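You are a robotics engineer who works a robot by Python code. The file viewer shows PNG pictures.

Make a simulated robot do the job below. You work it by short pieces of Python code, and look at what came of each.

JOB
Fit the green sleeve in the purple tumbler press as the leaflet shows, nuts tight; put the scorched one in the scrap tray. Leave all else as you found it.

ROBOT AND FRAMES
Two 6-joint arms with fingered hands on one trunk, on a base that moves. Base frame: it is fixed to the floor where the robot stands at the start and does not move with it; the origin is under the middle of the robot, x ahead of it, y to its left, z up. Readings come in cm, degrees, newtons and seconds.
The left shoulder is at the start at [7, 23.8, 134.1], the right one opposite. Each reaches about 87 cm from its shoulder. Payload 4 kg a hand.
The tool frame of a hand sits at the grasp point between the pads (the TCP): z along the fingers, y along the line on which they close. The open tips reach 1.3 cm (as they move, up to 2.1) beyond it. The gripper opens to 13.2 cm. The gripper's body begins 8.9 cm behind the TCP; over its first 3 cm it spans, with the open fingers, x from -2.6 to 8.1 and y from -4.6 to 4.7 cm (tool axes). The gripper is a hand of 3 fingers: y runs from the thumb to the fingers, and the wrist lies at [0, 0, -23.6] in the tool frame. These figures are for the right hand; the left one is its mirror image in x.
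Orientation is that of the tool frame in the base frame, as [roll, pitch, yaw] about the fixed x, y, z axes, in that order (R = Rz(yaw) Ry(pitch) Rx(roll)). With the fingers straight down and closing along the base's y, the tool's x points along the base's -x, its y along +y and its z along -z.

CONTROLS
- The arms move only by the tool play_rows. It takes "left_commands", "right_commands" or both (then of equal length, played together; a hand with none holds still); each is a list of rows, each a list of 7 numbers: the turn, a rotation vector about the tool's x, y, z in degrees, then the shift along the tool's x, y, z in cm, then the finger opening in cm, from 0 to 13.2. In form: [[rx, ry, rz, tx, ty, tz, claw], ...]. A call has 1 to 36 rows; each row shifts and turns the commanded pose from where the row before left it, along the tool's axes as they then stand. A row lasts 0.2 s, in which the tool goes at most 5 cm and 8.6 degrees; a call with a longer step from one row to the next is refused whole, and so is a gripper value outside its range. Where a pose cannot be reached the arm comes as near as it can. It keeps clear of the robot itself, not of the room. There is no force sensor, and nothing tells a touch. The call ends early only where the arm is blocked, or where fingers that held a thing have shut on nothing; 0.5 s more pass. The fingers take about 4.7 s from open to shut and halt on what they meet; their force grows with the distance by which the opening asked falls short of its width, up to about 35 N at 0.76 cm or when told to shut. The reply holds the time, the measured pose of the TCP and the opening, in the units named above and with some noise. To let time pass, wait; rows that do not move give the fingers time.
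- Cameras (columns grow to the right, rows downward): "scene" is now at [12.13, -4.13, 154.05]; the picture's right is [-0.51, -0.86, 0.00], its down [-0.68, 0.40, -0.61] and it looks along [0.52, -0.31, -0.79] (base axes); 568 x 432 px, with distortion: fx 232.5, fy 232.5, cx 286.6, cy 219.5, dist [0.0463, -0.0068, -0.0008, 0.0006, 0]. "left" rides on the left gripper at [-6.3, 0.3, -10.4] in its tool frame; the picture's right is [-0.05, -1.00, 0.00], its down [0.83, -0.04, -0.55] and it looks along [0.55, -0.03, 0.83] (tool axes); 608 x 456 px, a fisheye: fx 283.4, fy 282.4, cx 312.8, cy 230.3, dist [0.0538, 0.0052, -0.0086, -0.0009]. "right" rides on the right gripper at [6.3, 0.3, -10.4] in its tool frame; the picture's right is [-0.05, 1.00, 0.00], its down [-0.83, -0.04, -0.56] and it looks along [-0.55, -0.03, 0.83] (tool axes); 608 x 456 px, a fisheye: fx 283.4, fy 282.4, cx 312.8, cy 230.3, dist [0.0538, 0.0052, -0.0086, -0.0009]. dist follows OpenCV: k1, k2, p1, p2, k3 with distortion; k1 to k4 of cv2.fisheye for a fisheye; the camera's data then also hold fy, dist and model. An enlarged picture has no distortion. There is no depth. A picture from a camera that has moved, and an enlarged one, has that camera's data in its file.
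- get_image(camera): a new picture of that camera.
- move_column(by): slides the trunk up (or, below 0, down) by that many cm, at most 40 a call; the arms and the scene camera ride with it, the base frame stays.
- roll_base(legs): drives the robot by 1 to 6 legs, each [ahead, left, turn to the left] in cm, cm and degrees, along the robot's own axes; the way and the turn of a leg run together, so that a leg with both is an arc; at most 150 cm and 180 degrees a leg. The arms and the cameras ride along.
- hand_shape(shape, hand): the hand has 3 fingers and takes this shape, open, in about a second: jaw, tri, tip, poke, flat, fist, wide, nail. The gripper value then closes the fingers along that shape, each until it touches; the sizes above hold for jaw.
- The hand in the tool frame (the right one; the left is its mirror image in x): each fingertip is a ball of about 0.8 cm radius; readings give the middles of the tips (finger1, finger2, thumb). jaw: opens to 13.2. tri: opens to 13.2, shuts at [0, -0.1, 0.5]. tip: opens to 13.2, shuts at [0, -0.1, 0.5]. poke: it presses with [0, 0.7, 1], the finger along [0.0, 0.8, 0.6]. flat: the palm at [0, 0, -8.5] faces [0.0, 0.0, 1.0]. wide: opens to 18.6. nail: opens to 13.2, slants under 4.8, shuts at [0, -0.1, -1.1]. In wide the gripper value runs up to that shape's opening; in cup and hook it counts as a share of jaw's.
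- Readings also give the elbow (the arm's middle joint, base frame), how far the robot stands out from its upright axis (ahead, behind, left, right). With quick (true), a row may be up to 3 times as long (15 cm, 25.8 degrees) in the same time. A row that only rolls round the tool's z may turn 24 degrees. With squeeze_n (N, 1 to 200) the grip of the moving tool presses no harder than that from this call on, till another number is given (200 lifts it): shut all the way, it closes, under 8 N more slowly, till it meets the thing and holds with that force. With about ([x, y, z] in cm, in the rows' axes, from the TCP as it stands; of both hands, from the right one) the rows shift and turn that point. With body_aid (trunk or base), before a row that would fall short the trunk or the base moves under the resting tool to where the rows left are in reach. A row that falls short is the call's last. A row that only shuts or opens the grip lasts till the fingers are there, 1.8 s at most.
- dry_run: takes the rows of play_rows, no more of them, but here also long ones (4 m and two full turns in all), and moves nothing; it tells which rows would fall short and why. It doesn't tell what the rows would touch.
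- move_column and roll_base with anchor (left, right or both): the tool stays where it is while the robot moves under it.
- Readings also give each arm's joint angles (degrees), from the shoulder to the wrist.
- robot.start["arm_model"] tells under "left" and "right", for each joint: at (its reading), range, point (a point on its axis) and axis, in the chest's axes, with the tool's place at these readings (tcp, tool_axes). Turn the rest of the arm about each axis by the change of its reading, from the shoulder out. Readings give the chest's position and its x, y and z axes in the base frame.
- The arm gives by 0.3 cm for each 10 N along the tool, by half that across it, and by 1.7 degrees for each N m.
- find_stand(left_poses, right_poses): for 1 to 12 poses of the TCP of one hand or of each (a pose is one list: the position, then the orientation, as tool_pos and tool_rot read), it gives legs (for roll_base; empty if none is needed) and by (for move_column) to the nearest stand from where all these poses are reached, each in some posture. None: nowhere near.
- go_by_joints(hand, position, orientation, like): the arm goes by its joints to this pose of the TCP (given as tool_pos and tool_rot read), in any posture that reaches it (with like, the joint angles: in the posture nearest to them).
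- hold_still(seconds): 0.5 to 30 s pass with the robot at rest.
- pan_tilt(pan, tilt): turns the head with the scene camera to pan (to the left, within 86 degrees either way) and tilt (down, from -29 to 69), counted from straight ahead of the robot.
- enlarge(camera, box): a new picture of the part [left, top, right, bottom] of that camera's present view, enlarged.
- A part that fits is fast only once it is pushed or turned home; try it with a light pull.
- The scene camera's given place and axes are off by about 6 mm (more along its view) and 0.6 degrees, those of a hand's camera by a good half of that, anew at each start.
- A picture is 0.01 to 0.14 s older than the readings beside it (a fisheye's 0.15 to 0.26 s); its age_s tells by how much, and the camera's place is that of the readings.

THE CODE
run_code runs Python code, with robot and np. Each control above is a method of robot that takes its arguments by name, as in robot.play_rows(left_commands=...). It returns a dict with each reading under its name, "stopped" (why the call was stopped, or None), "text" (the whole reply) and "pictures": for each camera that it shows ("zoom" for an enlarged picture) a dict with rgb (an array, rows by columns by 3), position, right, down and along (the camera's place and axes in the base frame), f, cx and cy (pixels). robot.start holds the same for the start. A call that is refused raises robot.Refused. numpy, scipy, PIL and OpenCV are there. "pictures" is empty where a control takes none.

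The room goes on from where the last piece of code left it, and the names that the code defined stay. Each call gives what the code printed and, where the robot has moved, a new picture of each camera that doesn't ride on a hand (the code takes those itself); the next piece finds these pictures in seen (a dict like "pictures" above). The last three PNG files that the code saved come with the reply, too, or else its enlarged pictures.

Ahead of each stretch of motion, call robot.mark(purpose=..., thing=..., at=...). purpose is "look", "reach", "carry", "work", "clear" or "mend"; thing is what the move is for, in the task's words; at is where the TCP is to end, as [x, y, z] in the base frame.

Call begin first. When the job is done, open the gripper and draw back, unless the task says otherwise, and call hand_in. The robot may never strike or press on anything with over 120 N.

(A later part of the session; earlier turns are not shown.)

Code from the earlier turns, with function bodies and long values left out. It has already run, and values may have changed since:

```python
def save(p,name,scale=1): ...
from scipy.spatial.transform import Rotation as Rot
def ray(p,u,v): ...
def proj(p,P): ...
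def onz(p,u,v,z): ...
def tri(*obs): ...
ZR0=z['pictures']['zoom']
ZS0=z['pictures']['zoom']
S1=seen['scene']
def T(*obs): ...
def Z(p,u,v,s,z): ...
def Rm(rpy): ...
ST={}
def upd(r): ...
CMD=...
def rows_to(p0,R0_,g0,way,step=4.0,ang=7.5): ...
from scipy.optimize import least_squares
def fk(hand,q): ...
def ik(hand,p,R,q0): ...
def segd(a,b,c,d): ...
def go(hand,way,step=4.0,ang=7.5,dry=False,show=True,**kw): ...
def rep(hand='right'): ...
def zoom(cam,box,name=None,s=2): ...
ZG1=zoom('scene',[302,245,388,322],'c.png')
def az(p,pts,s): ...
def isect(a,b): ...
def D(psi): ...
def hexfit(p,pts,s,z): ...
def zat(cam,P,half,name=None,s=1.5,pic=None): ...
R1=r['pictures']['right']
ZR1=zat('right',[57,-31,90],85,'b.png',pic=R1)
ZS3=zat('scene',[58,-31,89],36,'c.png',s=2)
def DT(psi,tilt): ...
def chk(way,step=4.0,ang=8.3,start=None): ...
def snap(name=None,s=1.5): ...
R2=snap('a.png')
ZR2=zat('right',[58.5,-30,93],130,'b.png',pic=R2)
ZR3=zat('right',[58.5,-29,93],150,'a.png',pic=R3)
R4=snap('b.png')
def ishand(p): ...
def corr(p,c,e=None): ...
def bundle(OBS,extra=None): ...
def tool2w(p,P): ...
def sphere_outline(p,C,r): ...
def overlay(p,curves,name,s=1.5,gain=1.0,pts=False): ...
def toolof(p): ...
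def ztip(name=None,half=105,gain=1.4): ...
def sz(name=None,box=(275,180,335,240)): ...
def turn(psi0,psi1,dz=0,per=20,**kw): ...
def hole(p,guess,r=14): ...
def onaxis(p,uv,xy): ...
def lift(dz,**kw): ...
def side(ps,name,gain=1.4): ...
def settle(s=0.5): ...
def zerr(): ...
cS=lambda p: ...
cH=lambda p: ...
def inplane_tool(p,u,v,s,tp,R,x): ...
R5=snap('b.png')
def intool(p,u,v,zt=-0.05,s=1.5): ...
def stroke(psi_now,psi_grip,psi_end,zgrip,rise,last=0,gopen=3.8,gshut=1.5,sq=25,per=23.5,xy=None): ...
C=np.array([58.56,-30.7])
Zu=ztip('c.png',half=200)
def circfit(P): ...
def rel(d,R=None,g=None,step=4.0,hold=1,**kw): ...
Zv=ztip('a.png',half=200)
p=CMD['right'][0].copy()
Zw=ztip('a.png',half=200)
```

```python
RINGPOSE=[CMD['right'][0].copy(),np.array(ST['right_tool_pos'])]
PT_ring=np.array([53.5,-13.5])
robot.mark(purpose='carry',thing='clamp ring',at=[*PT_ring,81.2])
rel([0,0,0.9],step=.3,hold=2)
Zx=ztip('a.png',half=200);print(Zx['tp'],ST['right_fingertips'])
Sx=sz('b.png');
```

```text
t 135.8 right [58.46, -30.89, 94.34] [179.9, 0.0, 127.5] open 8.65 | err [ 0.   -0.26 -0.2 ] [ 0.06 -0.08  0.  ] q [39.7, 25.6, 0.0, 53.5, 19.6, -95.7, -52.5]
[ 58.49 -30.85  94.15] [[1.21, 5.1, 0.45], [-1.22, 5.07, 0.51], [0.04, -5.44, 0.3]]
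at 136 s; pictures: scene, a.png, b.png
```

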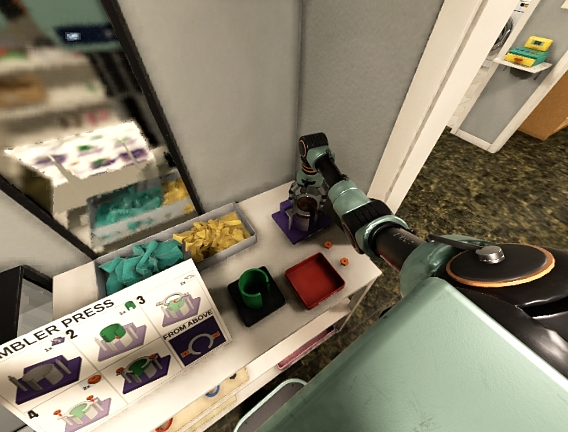

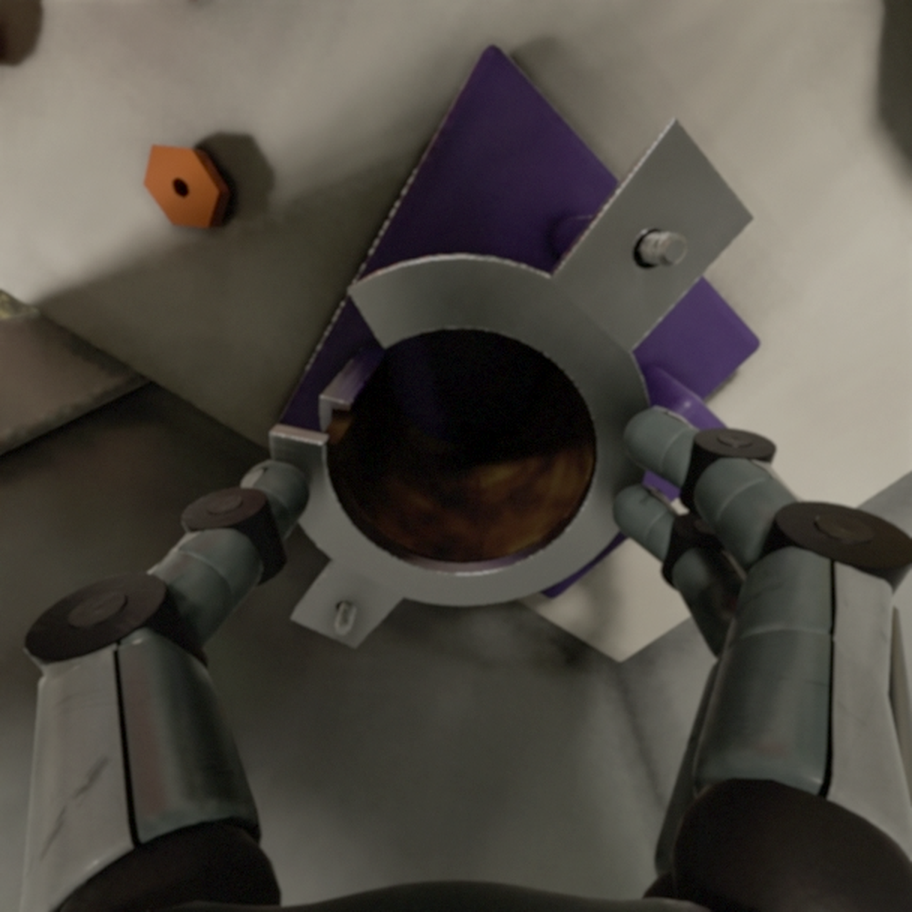

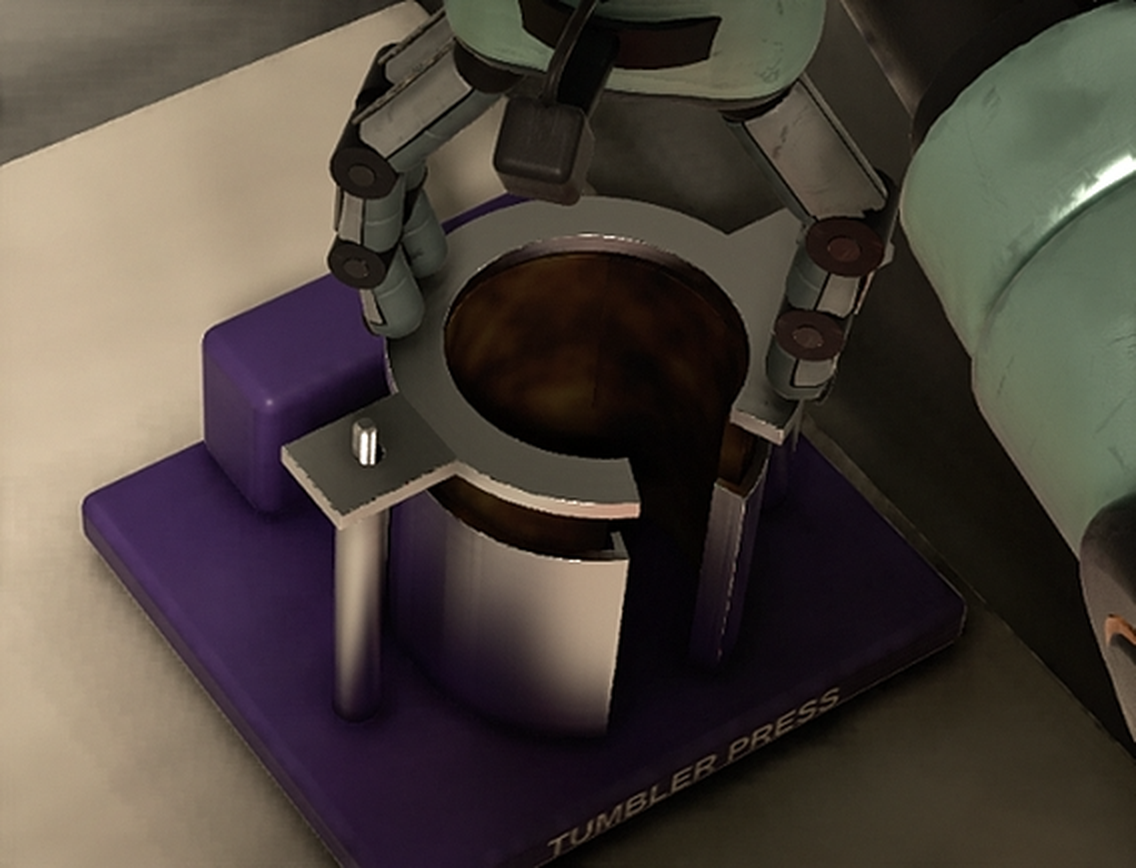

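```python
print('base FL',T((cH(Zv),489,42,1.5),(cH(ZR1),846,96,1.5),(cH(ZR3),90,478,1.5)),Z(cH(Zv),489,42,1.5,81.9))
print('base RL',T((cH(Zv),761,347,1.5),(cH(ZR2),802,62,1.5),(cH(ZR3),220,8,1.5)),Z(cH(Zv),761,347,1.5,81.9))
print('edge',[Z(cH(Zv),u,v,1.5,81.8) for u,v in [(530,83),(600,163),(730,309)]],[Z(cH(R2),u,v,1.5,80) for u,v in [(430,127),(660,177)]])
print('bin corner rim',T((cH(R4),331,310,1.5),(cH(R1),568,460,1.5),(cS(S1),801,494,2)),T((cH(R5),149,398,1.5),(cH(R1),568,460,1.5),(cS(S1),801,494,2)))
print('black tray',[Z(cS(ZG1),u,v,2,81) for u,v in [(445,75),(915,330),(695,825),(188,510)]])
Sy=zat('scene',[53,-12,81],45,'a.png',s=2)
```

```text
base FL (array([ 52.72, -20.56,  81.61]), [0.14, 0.01, 0.15]) [ 52.66 -20.51  81.9 ]
base RL (array([ 69.89, -21.33,  81.92]), [0.08, 0.06, 0.08]) [ 69.91 -21.24  81.9 ]
edge [array([ 54.55, -20.47,  81.8 ]), array([ 58.37, -20.65,  81.8 ]), array([ 67.26, -21.02,  81.8 ])] [array([ 52.73, -20.56,  80.  ]), array([ 69.83, -21.21,  80.  ])]
bin corner rim (array([ 64.82, -10.62,  82.14]), [1.32, 1.39, 0.1]) (array([61.99, -9.96, 86.15]), [0.64, 0.58, 0.25])
black tray [array([52.19,  8.32, 81.  ]), array([51.49, -6.63, 81.  ]), array([35.58, -5.89, 81.  ]), array([36.33,  9.12, 81.  ])]
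at 136 s; pictures: a.png
```

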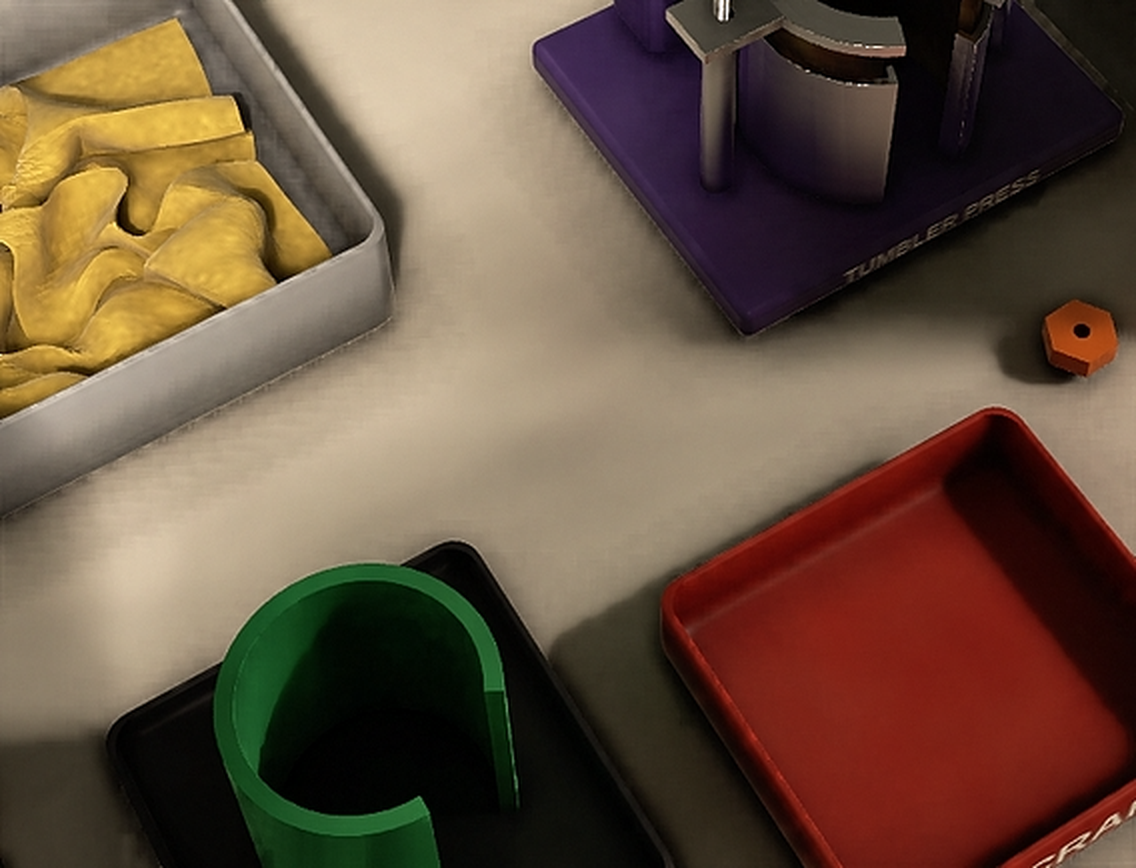

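```python
robot.mark(purpose='mend',thing='clamp ring',at=[*C,93.2])
p=CMD['right'][0].copy()
go('right',[([*C,p[2]+0.3],D(87.5),11.9),([*C,93.9],D(47.5)),([*C,93.3],None),([*C,93.3],None),([*C,93.3],None)],ang=8.3)
Zy=ztip('a.png',half=200);print(Zy['tp'],ST['right_fingertips'])
Sy=sz('b.png');
```

```text
t 138.7 right [58.55, -30.9, 93.05] [-179.9, 0.3, 47.7] open 11.89 | err [-0.01 -0.2  -0.25] [-0.15  0.28  0.2 ] q [40.4, 25.0, 0.0, 50.4, 18.7, -93.5, 26.7]
[ 58.59 -30.82  93.12] [[1.16, 6.74, 0.56], [-1.24, 6.75, 0.56], [0.06, -6.88, 0.36]]
at 139 s; pictures: scene, a.png, b.png
```

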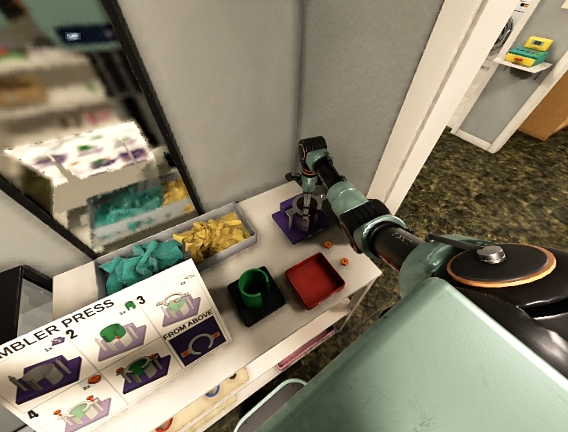

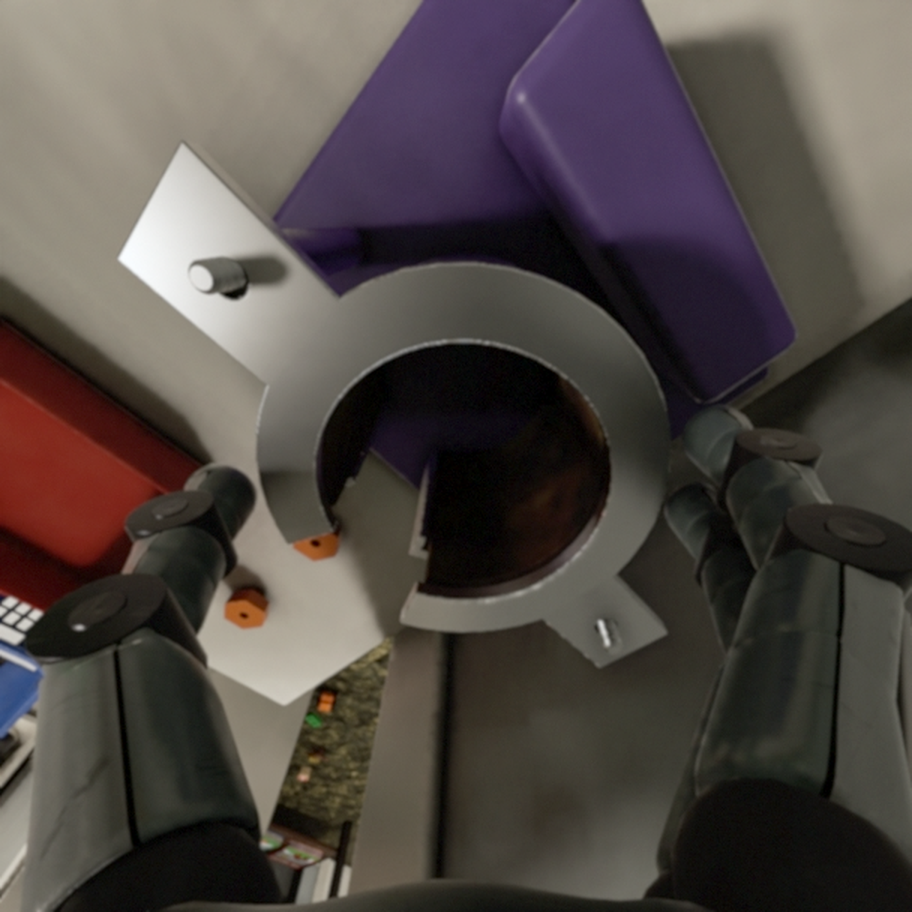

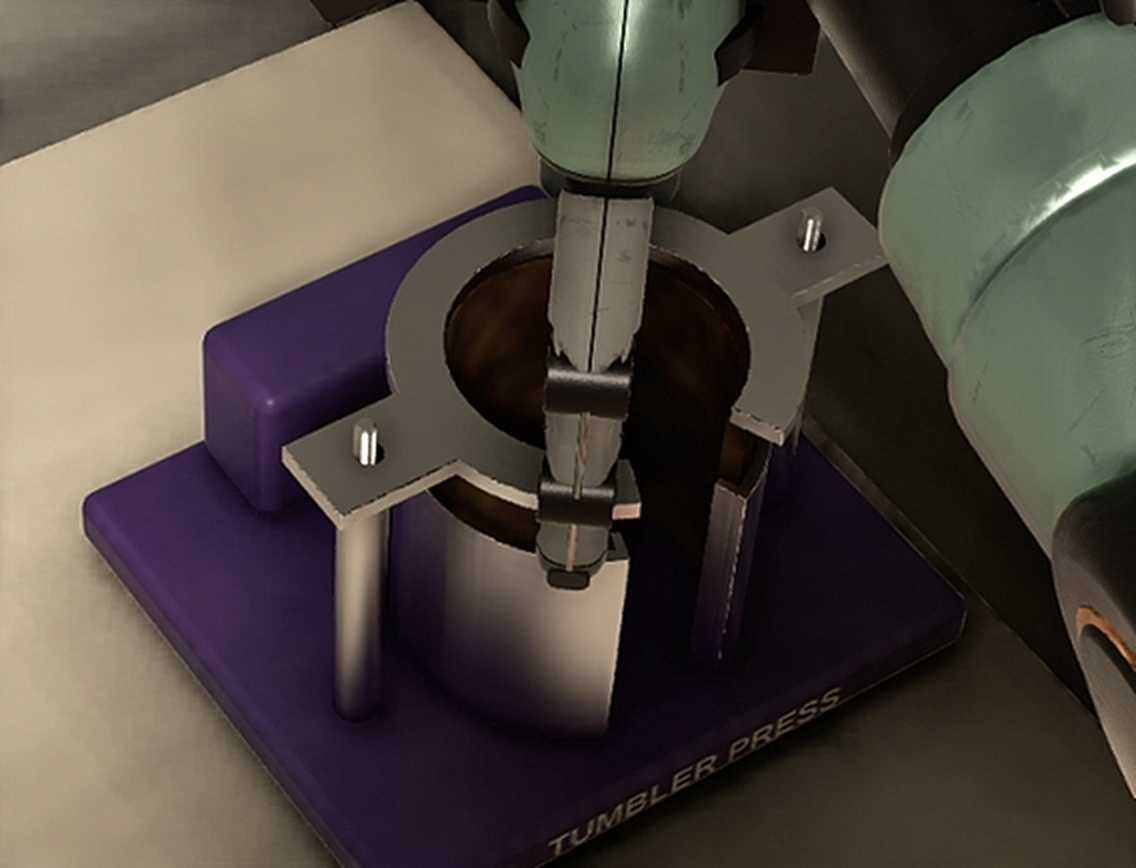

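```python
def ringpose(pic,pts,s=1.5):
    # pts: ear corners L-front, L-rear, R-front, R-rear, roots L-front, L-rear, R-front, R-rear (None if hidden); pose of ring top in tool frame
    M=np.array([[-1.4,9.05,0],[1.4,9.05,0],[-1.4,-9.05,0],[1.4,-9.05,0],[-1.4,5.42,0],[1.4,5.42,0],[-1.4,-5.42,0],[1.4,-5.42,0]])
    idx=[i for i,q in enumerate(pts) if q is not None];uv=(np.array([pts[i] for i in idx],float)+.5)/s-.5
    tp,R=toolof(pic);pc=cH(pic)
    f=lambda x:(proj(pc,Rot.from_euler('xyz',x[3:],degrees=True).apply(M[idx])+x[:3])-uv).ravel()
    s_=least_squares(f,np.r_[tp-[0,0,.3],0,0,-2.5]);x=s_.x
    print('ring world',x,'rms',np.sqrt(np.mean(s_.fun**2)).round(2),'minus tool',x[:3]-tp,'in tool',R.inv().apply(x[:3]-tp));return x,tp
x,tp=ringpose(Zy,[(118,260),(181,143),(599,668),(668,632),(267,385),(340,298),(545,621),(616,574)])
sl=Z(cH(Zy),231,275,1.5,x[2]);sr=Z(cH(Zy),603,627,1.5,x[2]);print(sl,sr,(sl+sr)/2-tp)
```

```text
ring world [ 58.61 -30.79  93.14  -0.42   1.42  -1.69] rms 1.21 minus tool [0.02 0.03 0.02] in tool [ 0.04 -0.01 -0.02]
[ 58.93 -23.53  93.14] [ 58.22 -38.04  93.14] [-0.01  0.03  0.02]
at 139 s; pictures: none, as the robot has not moved
```

```python
p=CMD['right'][0]+[0,0,0.12]
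go('right',[(p,None),(p,None,9.6),(p,None)],squeeze_n=16)
Zz=ztip('a.png',half=200);print(Zz['tp'],ST['right_fingertips'])
RINGPOSE=[CMD['right'][0].copy(),np.array(ST['right_tool_pos'])]
robot.mark(purpose='carry',thing='clamp ring',at=[55.3,-13.9,81.7])
rel([0,0,0.9],step=.3,hold=2)
Zx=ztip('b.png',half=200);print(Zx['tp'],ST['right_fingertips'])
Sx=sz('c.png');
```

```text
t 140.2 right [58.55, -30.81, 93.21] [-179.7, 0.3, 47.9] open 10.7 | err [-0.01 -0.11 -0.21] [-0.02  0.42  0.4 ] q [40.4, 25.0, 0.0, 50.5, 18.7, -93.7, 26.6]
[ 58.64 -30.75  93.22] [[1.22, 5.98, 0.63], [-1.24, 5.95, 0.6], [0.06, -6.02, 0.49]]
t 141.3 right [58.52, -30.67, 94.04] [-179.7, 0.3, 47.7] open 10.66 | err [-0.04  0.03 -0.28] [-0.02  0.42  0.2 ] q [40.4, 25.3, 0.0, 52.3, 19.0, -95.4, 27.0]
[ 58.54 -30.73  94.19] [[1.22, 5.98, 0.63], [-1.24, 5.95, 0.6], [0.06, -6.02, 0.49]]
at 141 s; pictures: scene, a.png, b.png, c.png
```

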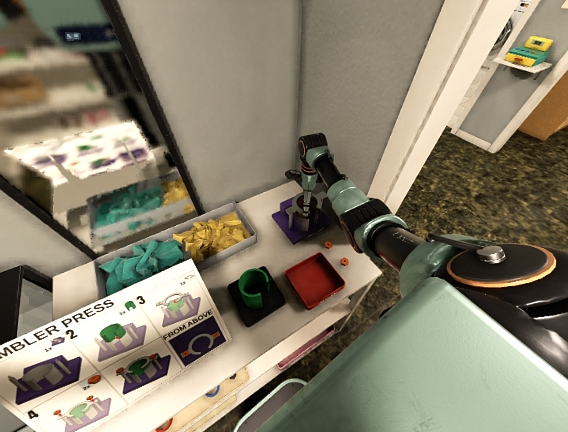

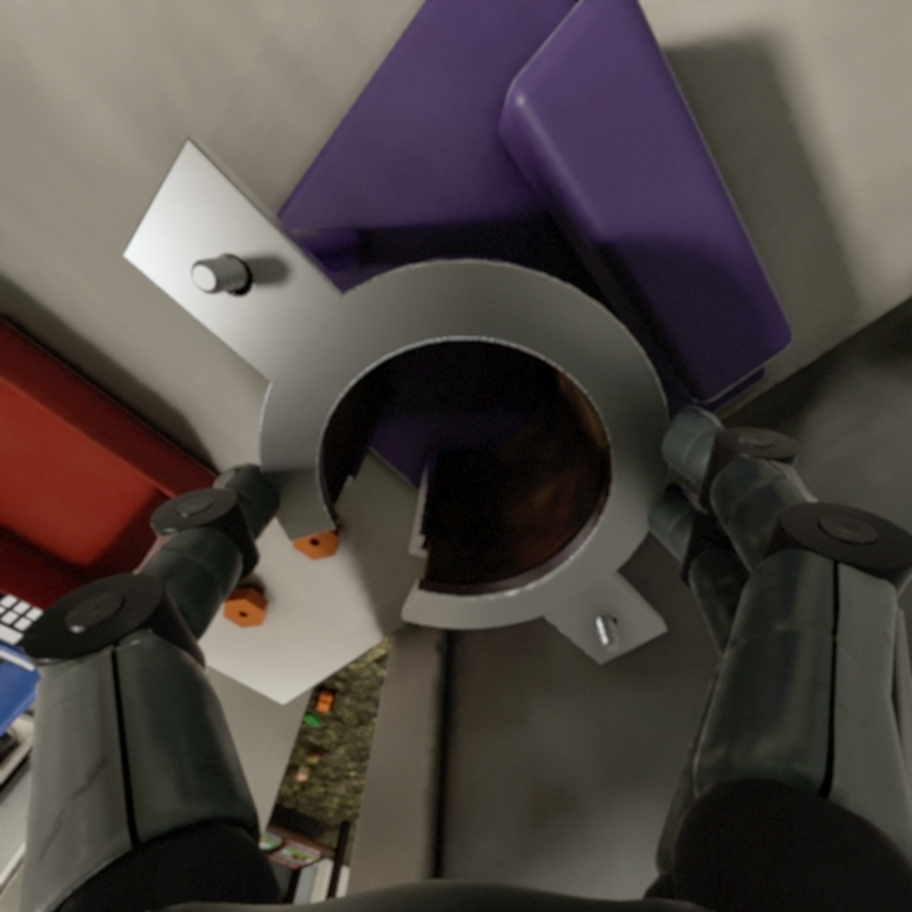

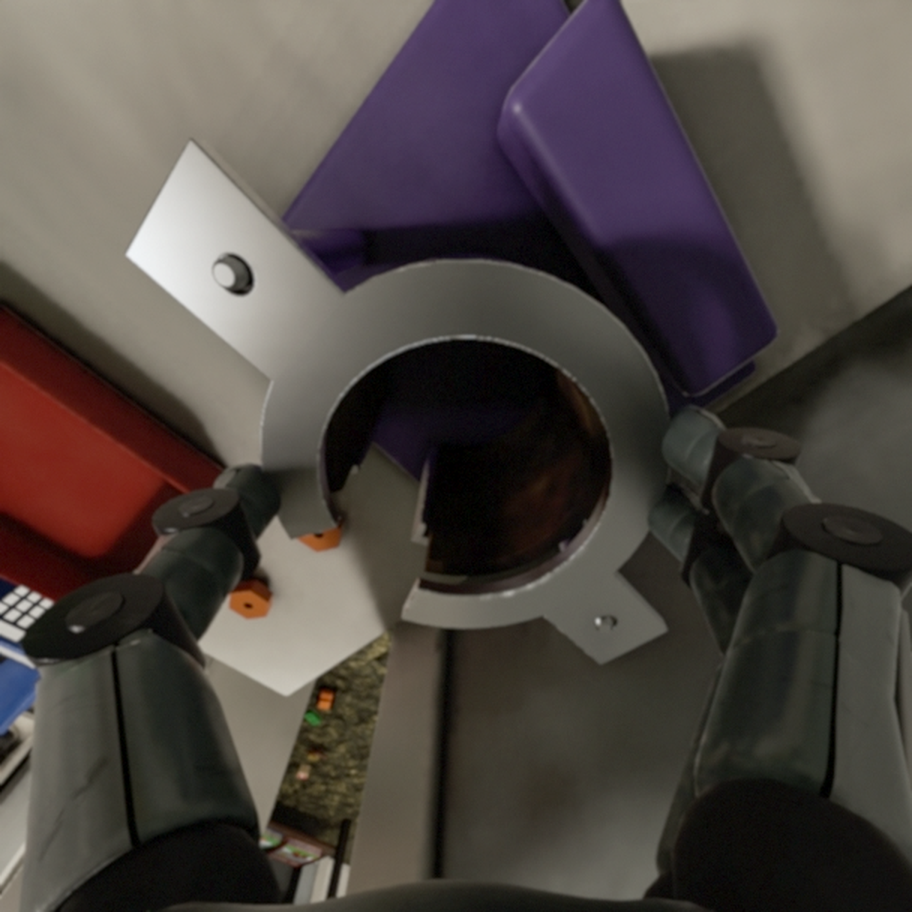

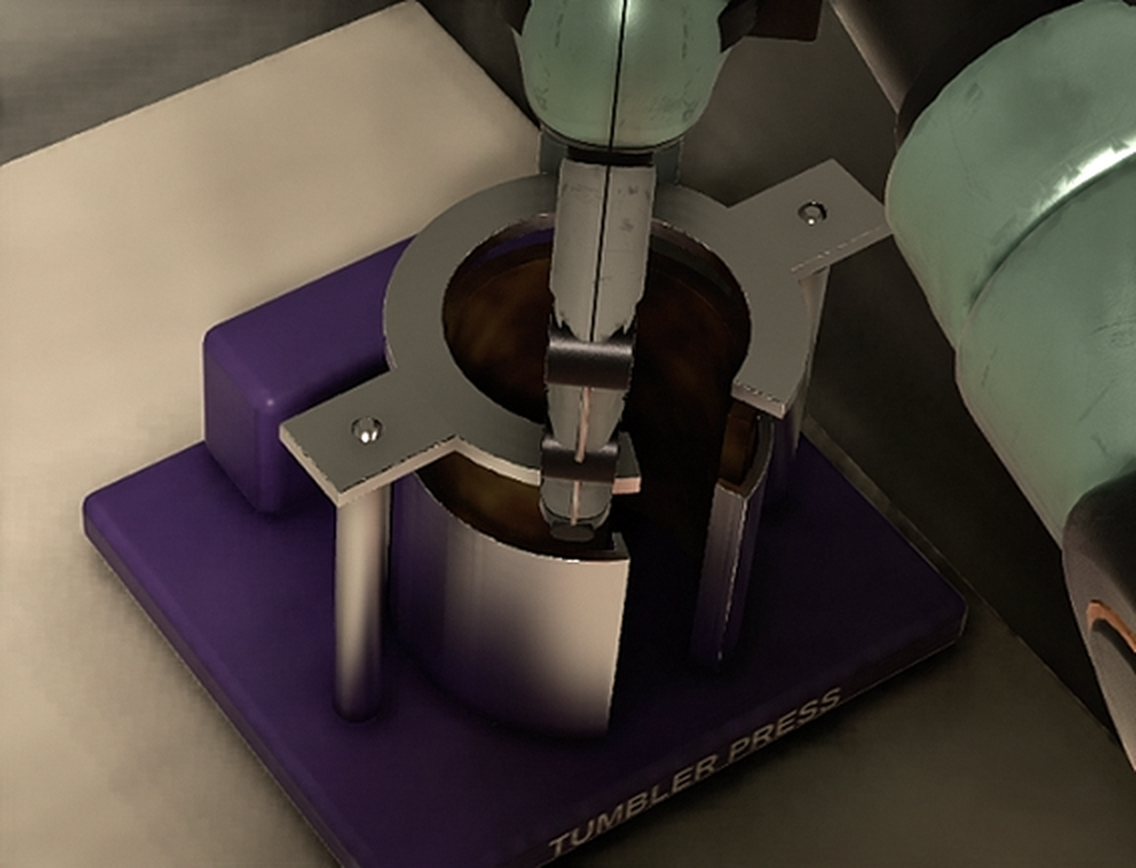

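```python
ZRINGREF=Zx;SRINGREF=Sx
PG=np.array([55.3,-13.9]);RG=Rot.from_rotvec(np.radians(-6.6)*np.array([np.cos(np.radians(-2.5)),np.sin(np.radians(-2.5)),0]))*D(47.5)
way=[([*C,95.4],None,None,.55),([*C,96.8],None,None,1.4),([57,-22,97],None,None,3),([*PG,95.8],RG,None,3),([*PG,85],None,None,3),([*PG,82.8],None,None,1.1),([*PG,82.8],None)]
chk(way)
go('right',way,ang=8.3)
Z1=ztip('a.png',half=200);print(Z1['tp'],ST['right_fingertips'])
S_1=zat('scene',[55,-15,83],36,'b.png',s=2)
```

```text
16 rows; min [  26.    4.    0.   53.   -3. -110.   27.] max [ 41.  26.   0.  82.  20. -87.  41.] err 0.0
t 144.7 right [55.31, -13.86, 82.65] [176.0, 5.4, 47.3] open 10.65 | err [ 0.01  0.04 -0.15] [-0.09  0.42 -0.04] q [26.2, 3.9, 0.0, 61.0, -3.1, -87.4, 40.9]
[ 55.42 -13.71  82.58] [[1.22, 5.98, 0.63], [-1.24, 5.95, 0.6], [0.06, -6.02, 0.49]]
at 145 s; pictures: scene, a.png, b.png
```

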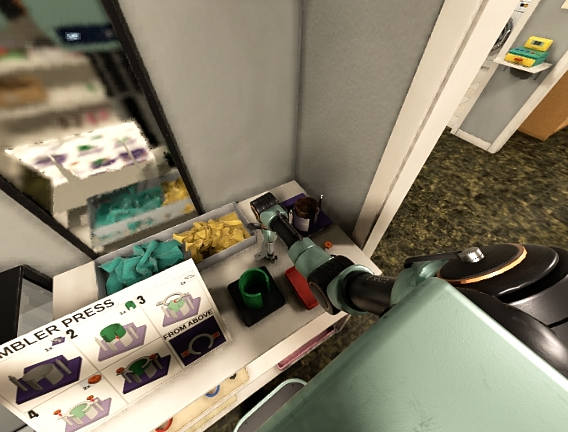

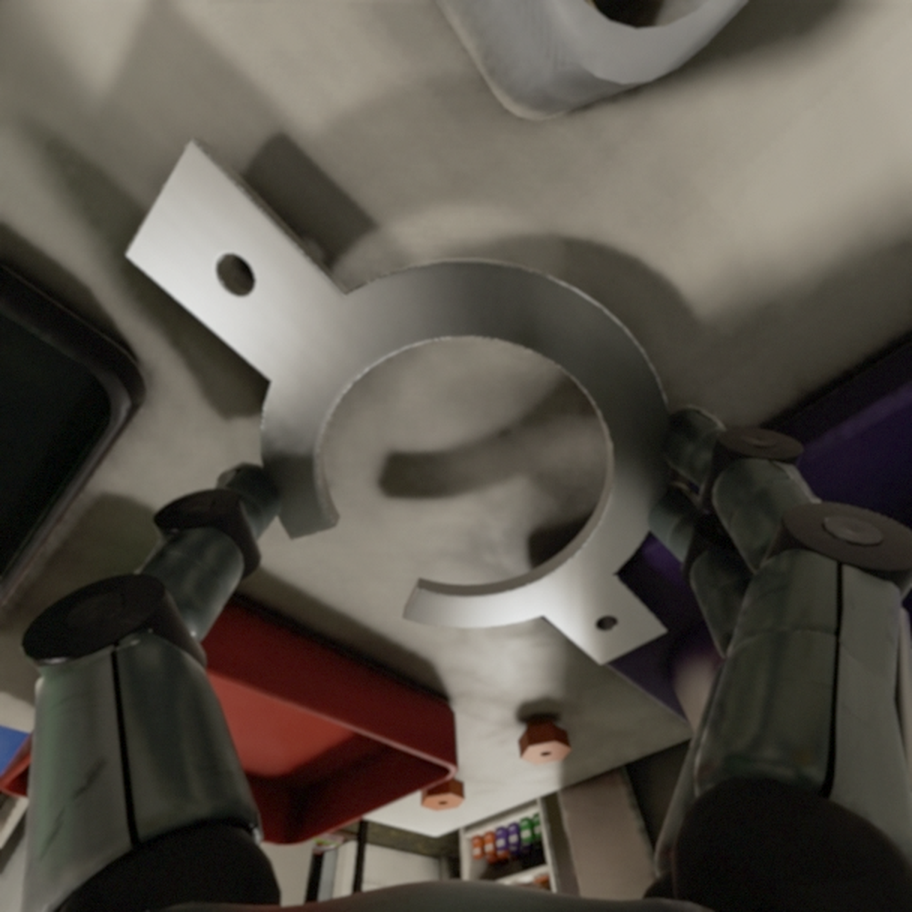

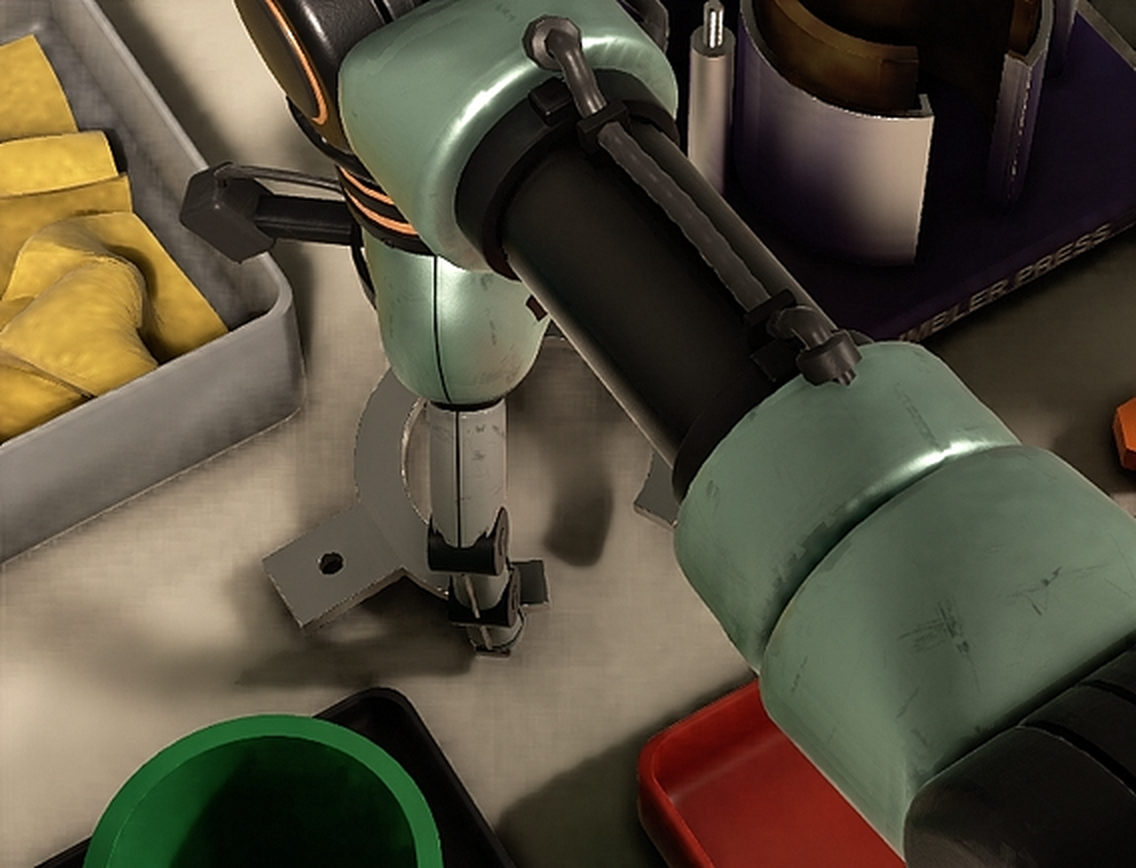

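```python
rel([0,0,-0.95],step=.32,hold=2)
Z2=ztip('a.png',half=200);print(Z2['tp'],ST['right_fingertips'])
S_2=zat('scene',[55,-15,83],36,'b.png',s=2)
```

```text
t 145.8 right [55.38, -13.81, 82.01] [175.5, 5.2, 47.3] open 10.6 | err [0.08 0.09 0.16] [-0.28 -0.08  0.01] q [26.5, 3.8, 0.0, 59.6, -3.3, -85.9, 41.1]
[ 55.38 -13.79  82.12] [[1.22, 5.98, 0.63], [-1.24, 5.95, 0.6], [0.06, -6.02, 0.49]]
at 146 s; pictures: scene, a.png, b.png
```

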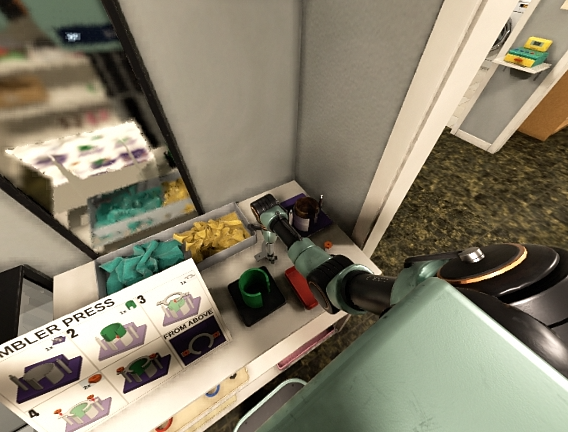

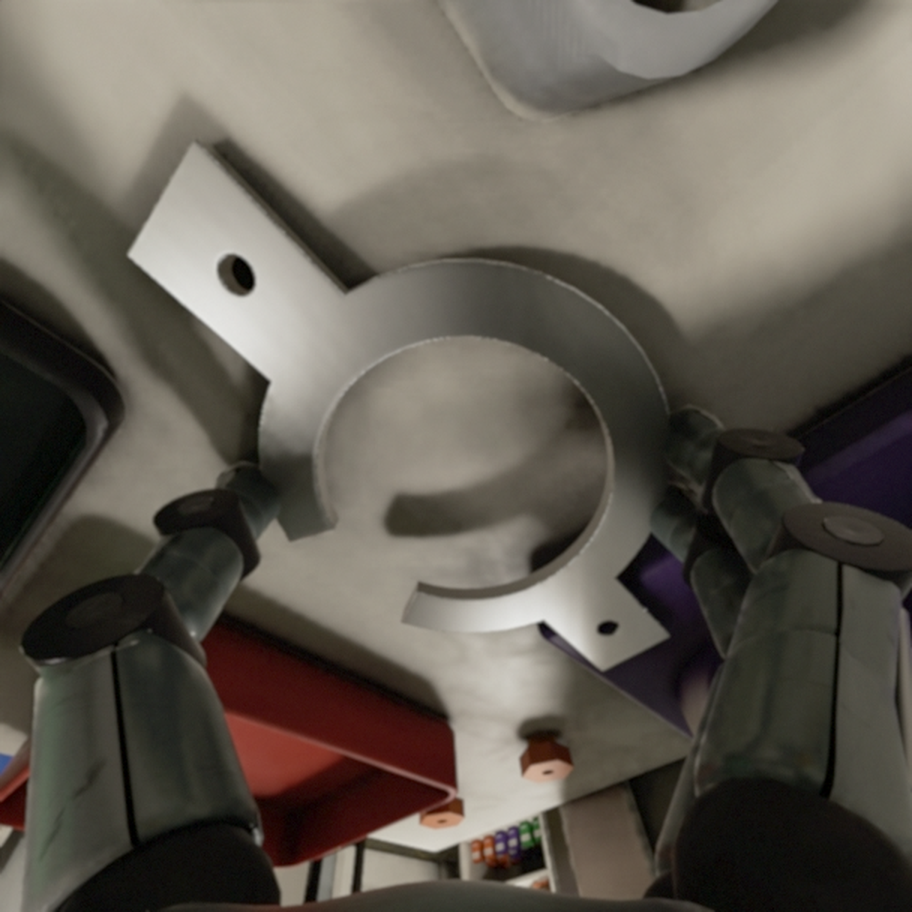

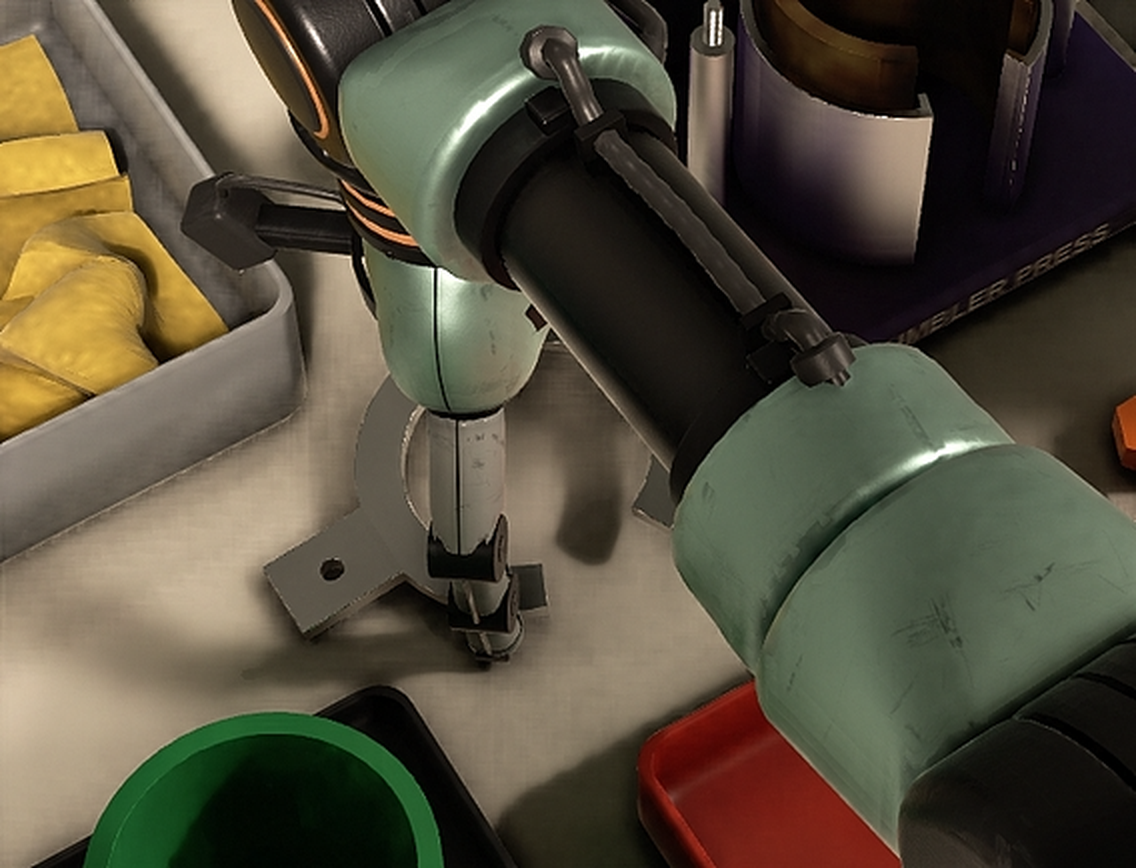

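```python
robot.mark(purpose='clear',thing='clamp ring',at=[*PG,86])
rel([0,0,0.15],g=11.8,hold=0);rel([0,0,0],hold=1)
Z3=ztip('a.png',half=200);print(Z3['tp'],ST['right_fingertips']);RINGDOWN=np.array(ST['right_tool_pos'])
print('shell top',T((cH(ZR1),568,318,1.5),(cS(ZS3),592,513,2),(cS(ZS0),608,496,2),(cH(ZR0),503,399,1.5)))
if ST['right_opening']>11.4:
    robot.mark(purpose='reach',thing='scorched sleeve',at=[*C,92.2])
    way=[([PG[0],PG[1]+.3,84.5],None,None,1.3),([PG[0],PG[1]-.5,95.5],D(44),11.2),([57,-20,97.5],D(42),10.8),([*C,97],D(37.5),10.2),([*C,95.3],None,None,.9),([*C,95.3],None),([*C,95.3],None)]
    chk(way);go('right',way,ang=8.3)
    Z4=ztip('b.png',half=170);print(Z4['tp'],ST['right_fingertips'])
    S_3=zat('scene',[55,-19,86],50,'c.png',s=2)
```

```text
t 147.2 right [55.4, -13.95, 82.0] [175.8, 5.3, 47.2] open 11.76 | err [ 0.1  -0.05  0.  ] [-0.15  0.21 -0.12] q [26.5, 3.9, 0.0, 59.2, -3.1, -85.8, 41.0]
t 148.1 right [55.41, -13.95, 82.02] [175.8, 5.3, 47.2] open 11.88 | err [ 0.11 -0.05  0.02] [-0.15  0.21 -0.12] q [26.5, 3.9, 0.0, 59.2, -3.1, -85.8, 41.0]
[ 55.38 -14.01  81.81] [[1.22, 6.69, 0.49], [-1.25, 6.71, 0.62], [-0.05, -6.83, 0.52]]
shell top (array([ 53.94, -28.57,  90.21]), [0.06, 0.04, 0.05, 0.02])
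14 rows; min [  26.    4.    0.   53.   -3. -109.   37.] max [ 41.  26.   0.  81.  20. -88.  44.] err 0.0
t 151.2 right [58.72, -30.83, 95.11] [-179.9, 0.2, 37.3] open 10.05 | err [ 0.16 -0.13 -0.19] [-0.04  0.22 -0.2 ] q [40.6, 25.6, 0.0, 53.6, 19.1, -96.7, 37.7]
[ 58.74 -30.74  95.06] [[1.2, 5.9, 0.48], [-1.19, 5.94, 0.45], [-0.07, -5.93, 0.41]]
at 151 s; pictures: scene, a.png, b.png, c.png
```

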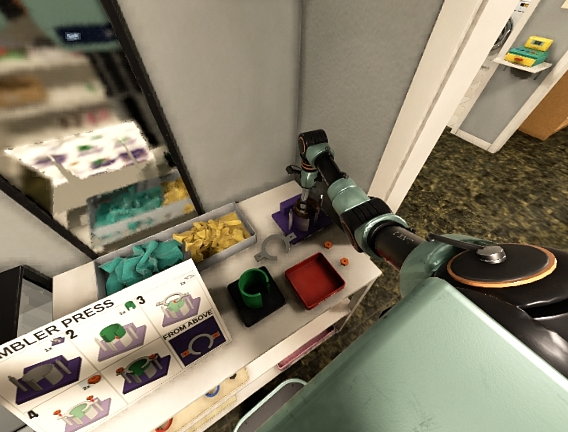

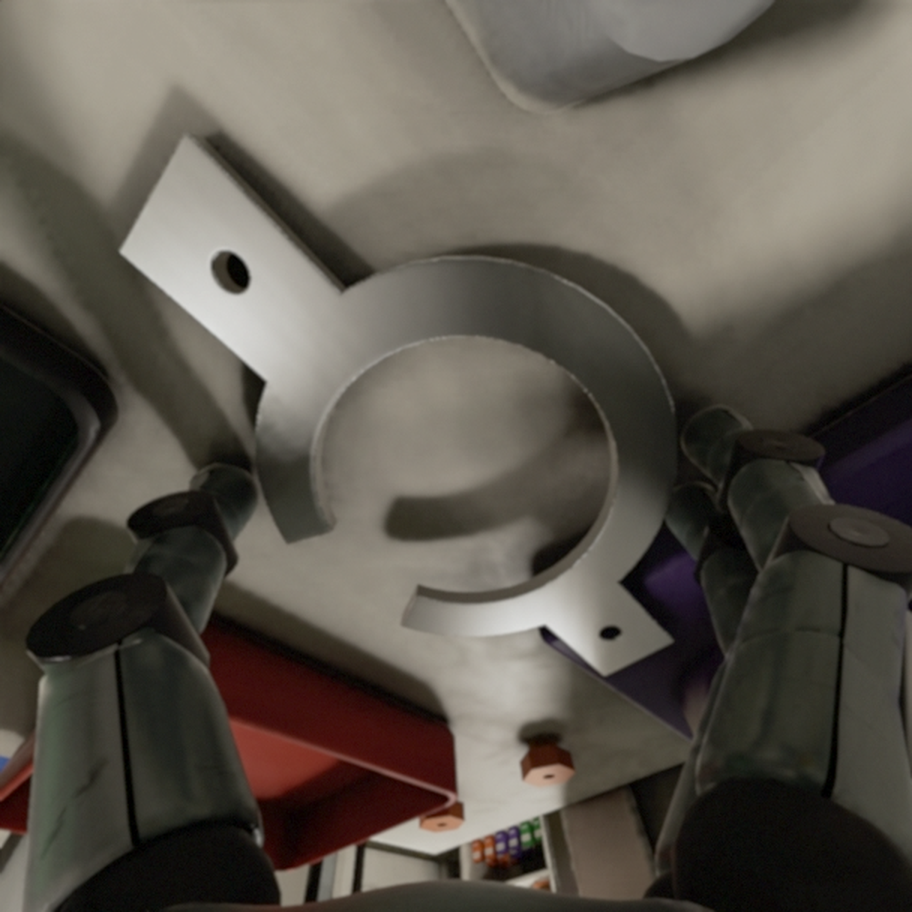

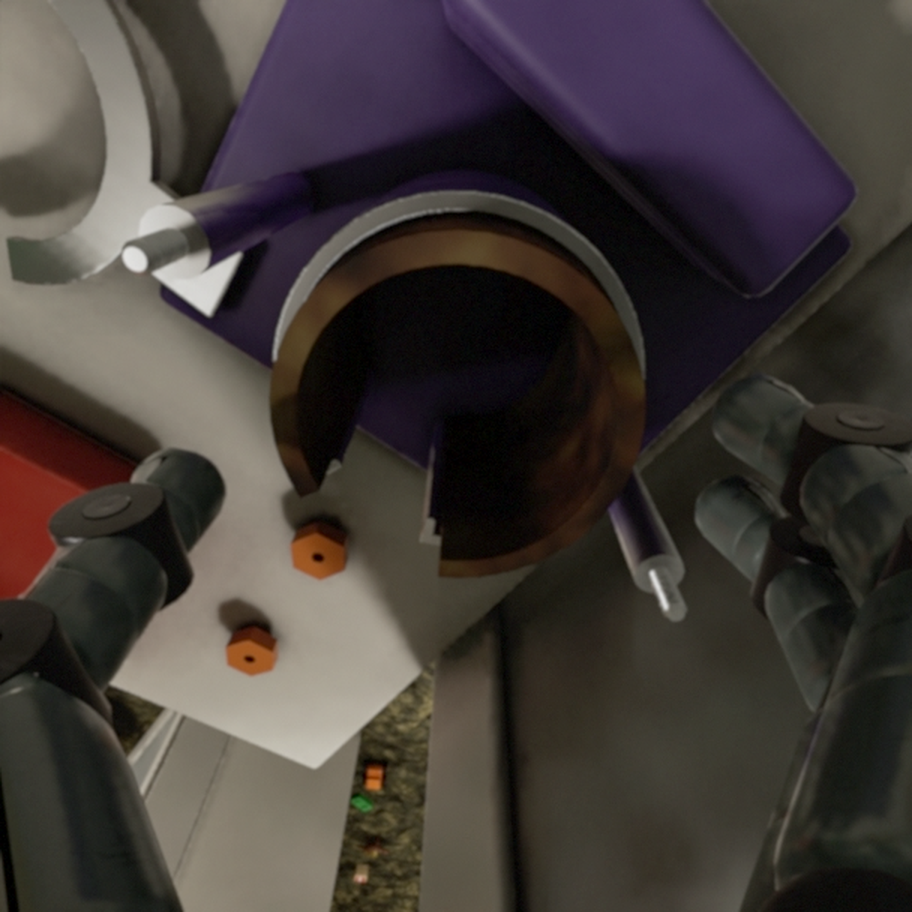

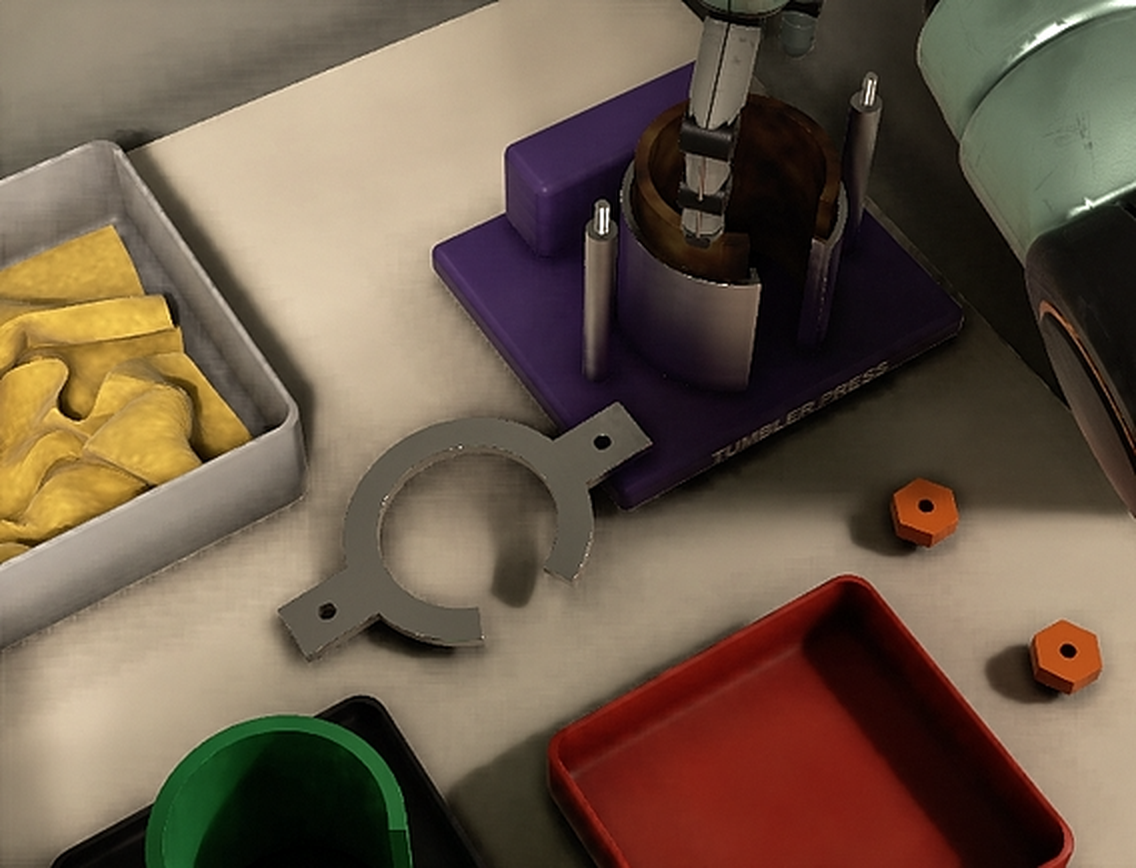

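```python
p=cH(Z4)
c,r_,e=circfit([Z(p,u,v,1.5,92.35) for u,v in [(302,496),(271,410),(458,228),(646,410),(440,576),(500,573)]]);print(c,r_,e,c-Z4['tp'][:2])
print(circfit([Z(p,u,v,1.5,92.35) for u,v in [(299,410),(458,265),(318,488),(440,560)]]))
for u,v in [(302,496),(440,576)]:
    d=Z(p,u,v,1.5,92.35)[:2]-c;print(np.degrees(np.arctan2(d[1],d[0]))%360)
print('studs',Z(p,134,257,1.5,94.2),Z(p,675,614,1.5,94.2),T((p,134,257,1.5),(cS(S_3),602,204,2)),T((p,675,614,1.5),(cS(S_3),871,76,2)))
d=c-Z4['tp'][:2];assert np.linalg.norm(d)<0.4
rel([d[0],d[1],91.9-95.08],step=1.1,hold=1)
rel([0,0,0],g=7.9,hold=1,squeeze_n=16)
Z5=ztip('a.png',half=170);print(Z5['tp'],ST['right_fingertips']);SLEEVEPOSE=[CMD['right'][0].copy(),np.array(ST['right_tool_pos'])]
robot.mark(purpose='carry',thing='scorched sleeve',at=[36.2,-17.6,90.3])
rel([0,0,1.6],step=.4,hold=1)
Z6=ztip('b.png',half=170);print(Z6['tp'],ST['right_fingertips']);sz('c.png');
```

```text
[ 58.67 -30.65] 4.60926635047097 0.020515995738516146 [-0.07  0.08]
(array([ 58.61, -30.68]), np.float64(3.978449092971716), np.float64(0.04807317239231512))
148.4242367638511
207.3682656049308
studs [ 58.96 -23.38  94.2 ] [ 58.36 -37.8   94.2 ] (array([ 58.91, -23.4 ,  94.15]), [0.05, 0.05]) (array([ 58.32, -37.92,  94.12]), [0.04, 0.04])
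t 152.3 right [58.59, -30.79, 91.88] [-180.0, 0.3, 37.3] open 10.05 | err [ 0.1  -0.17 -0.24] [-0.18  0.24 -0.2 ] q [40.4, 24.5, 0.0, 48.5, 18.3, -91.5, 36.7]
t 154.0 right [58.62, -30.79, 91.86] [-179.9, 0.2, 37.3] open 8.23 | err [ 0.13 -0.17 -0.26] [-0.04  0.22 -0.2 ] q [40.4, 24.5, 0.0, 48.5, 18.3, -91.5, 36.7]
[ 58.68 -30.71  91.93] [[1.21, 4.88, 0.52], [-1.21, 4.94, 0.49], [-0.04, -5.18, 0.35]]
t 155.2 right [58.61, -30.77, 93.63] [-180.0, 0.2, 37.3] open 8.23 | err [ 0.12 -0.15 -0.09] [-0.12  0.16 -0.2 ] q [40.0, 25.1, 0.0, 51.9, 19.0, -94.5, 37.4]
[ 58.69 -30.73  93.52] [[1.21, 4.88, 0.52], [-1.21, 4.94, 0.49], [-0.04, -5.18, 0.35]]
at 155 s; pictures: scene, a.png, b.png, c.png
```

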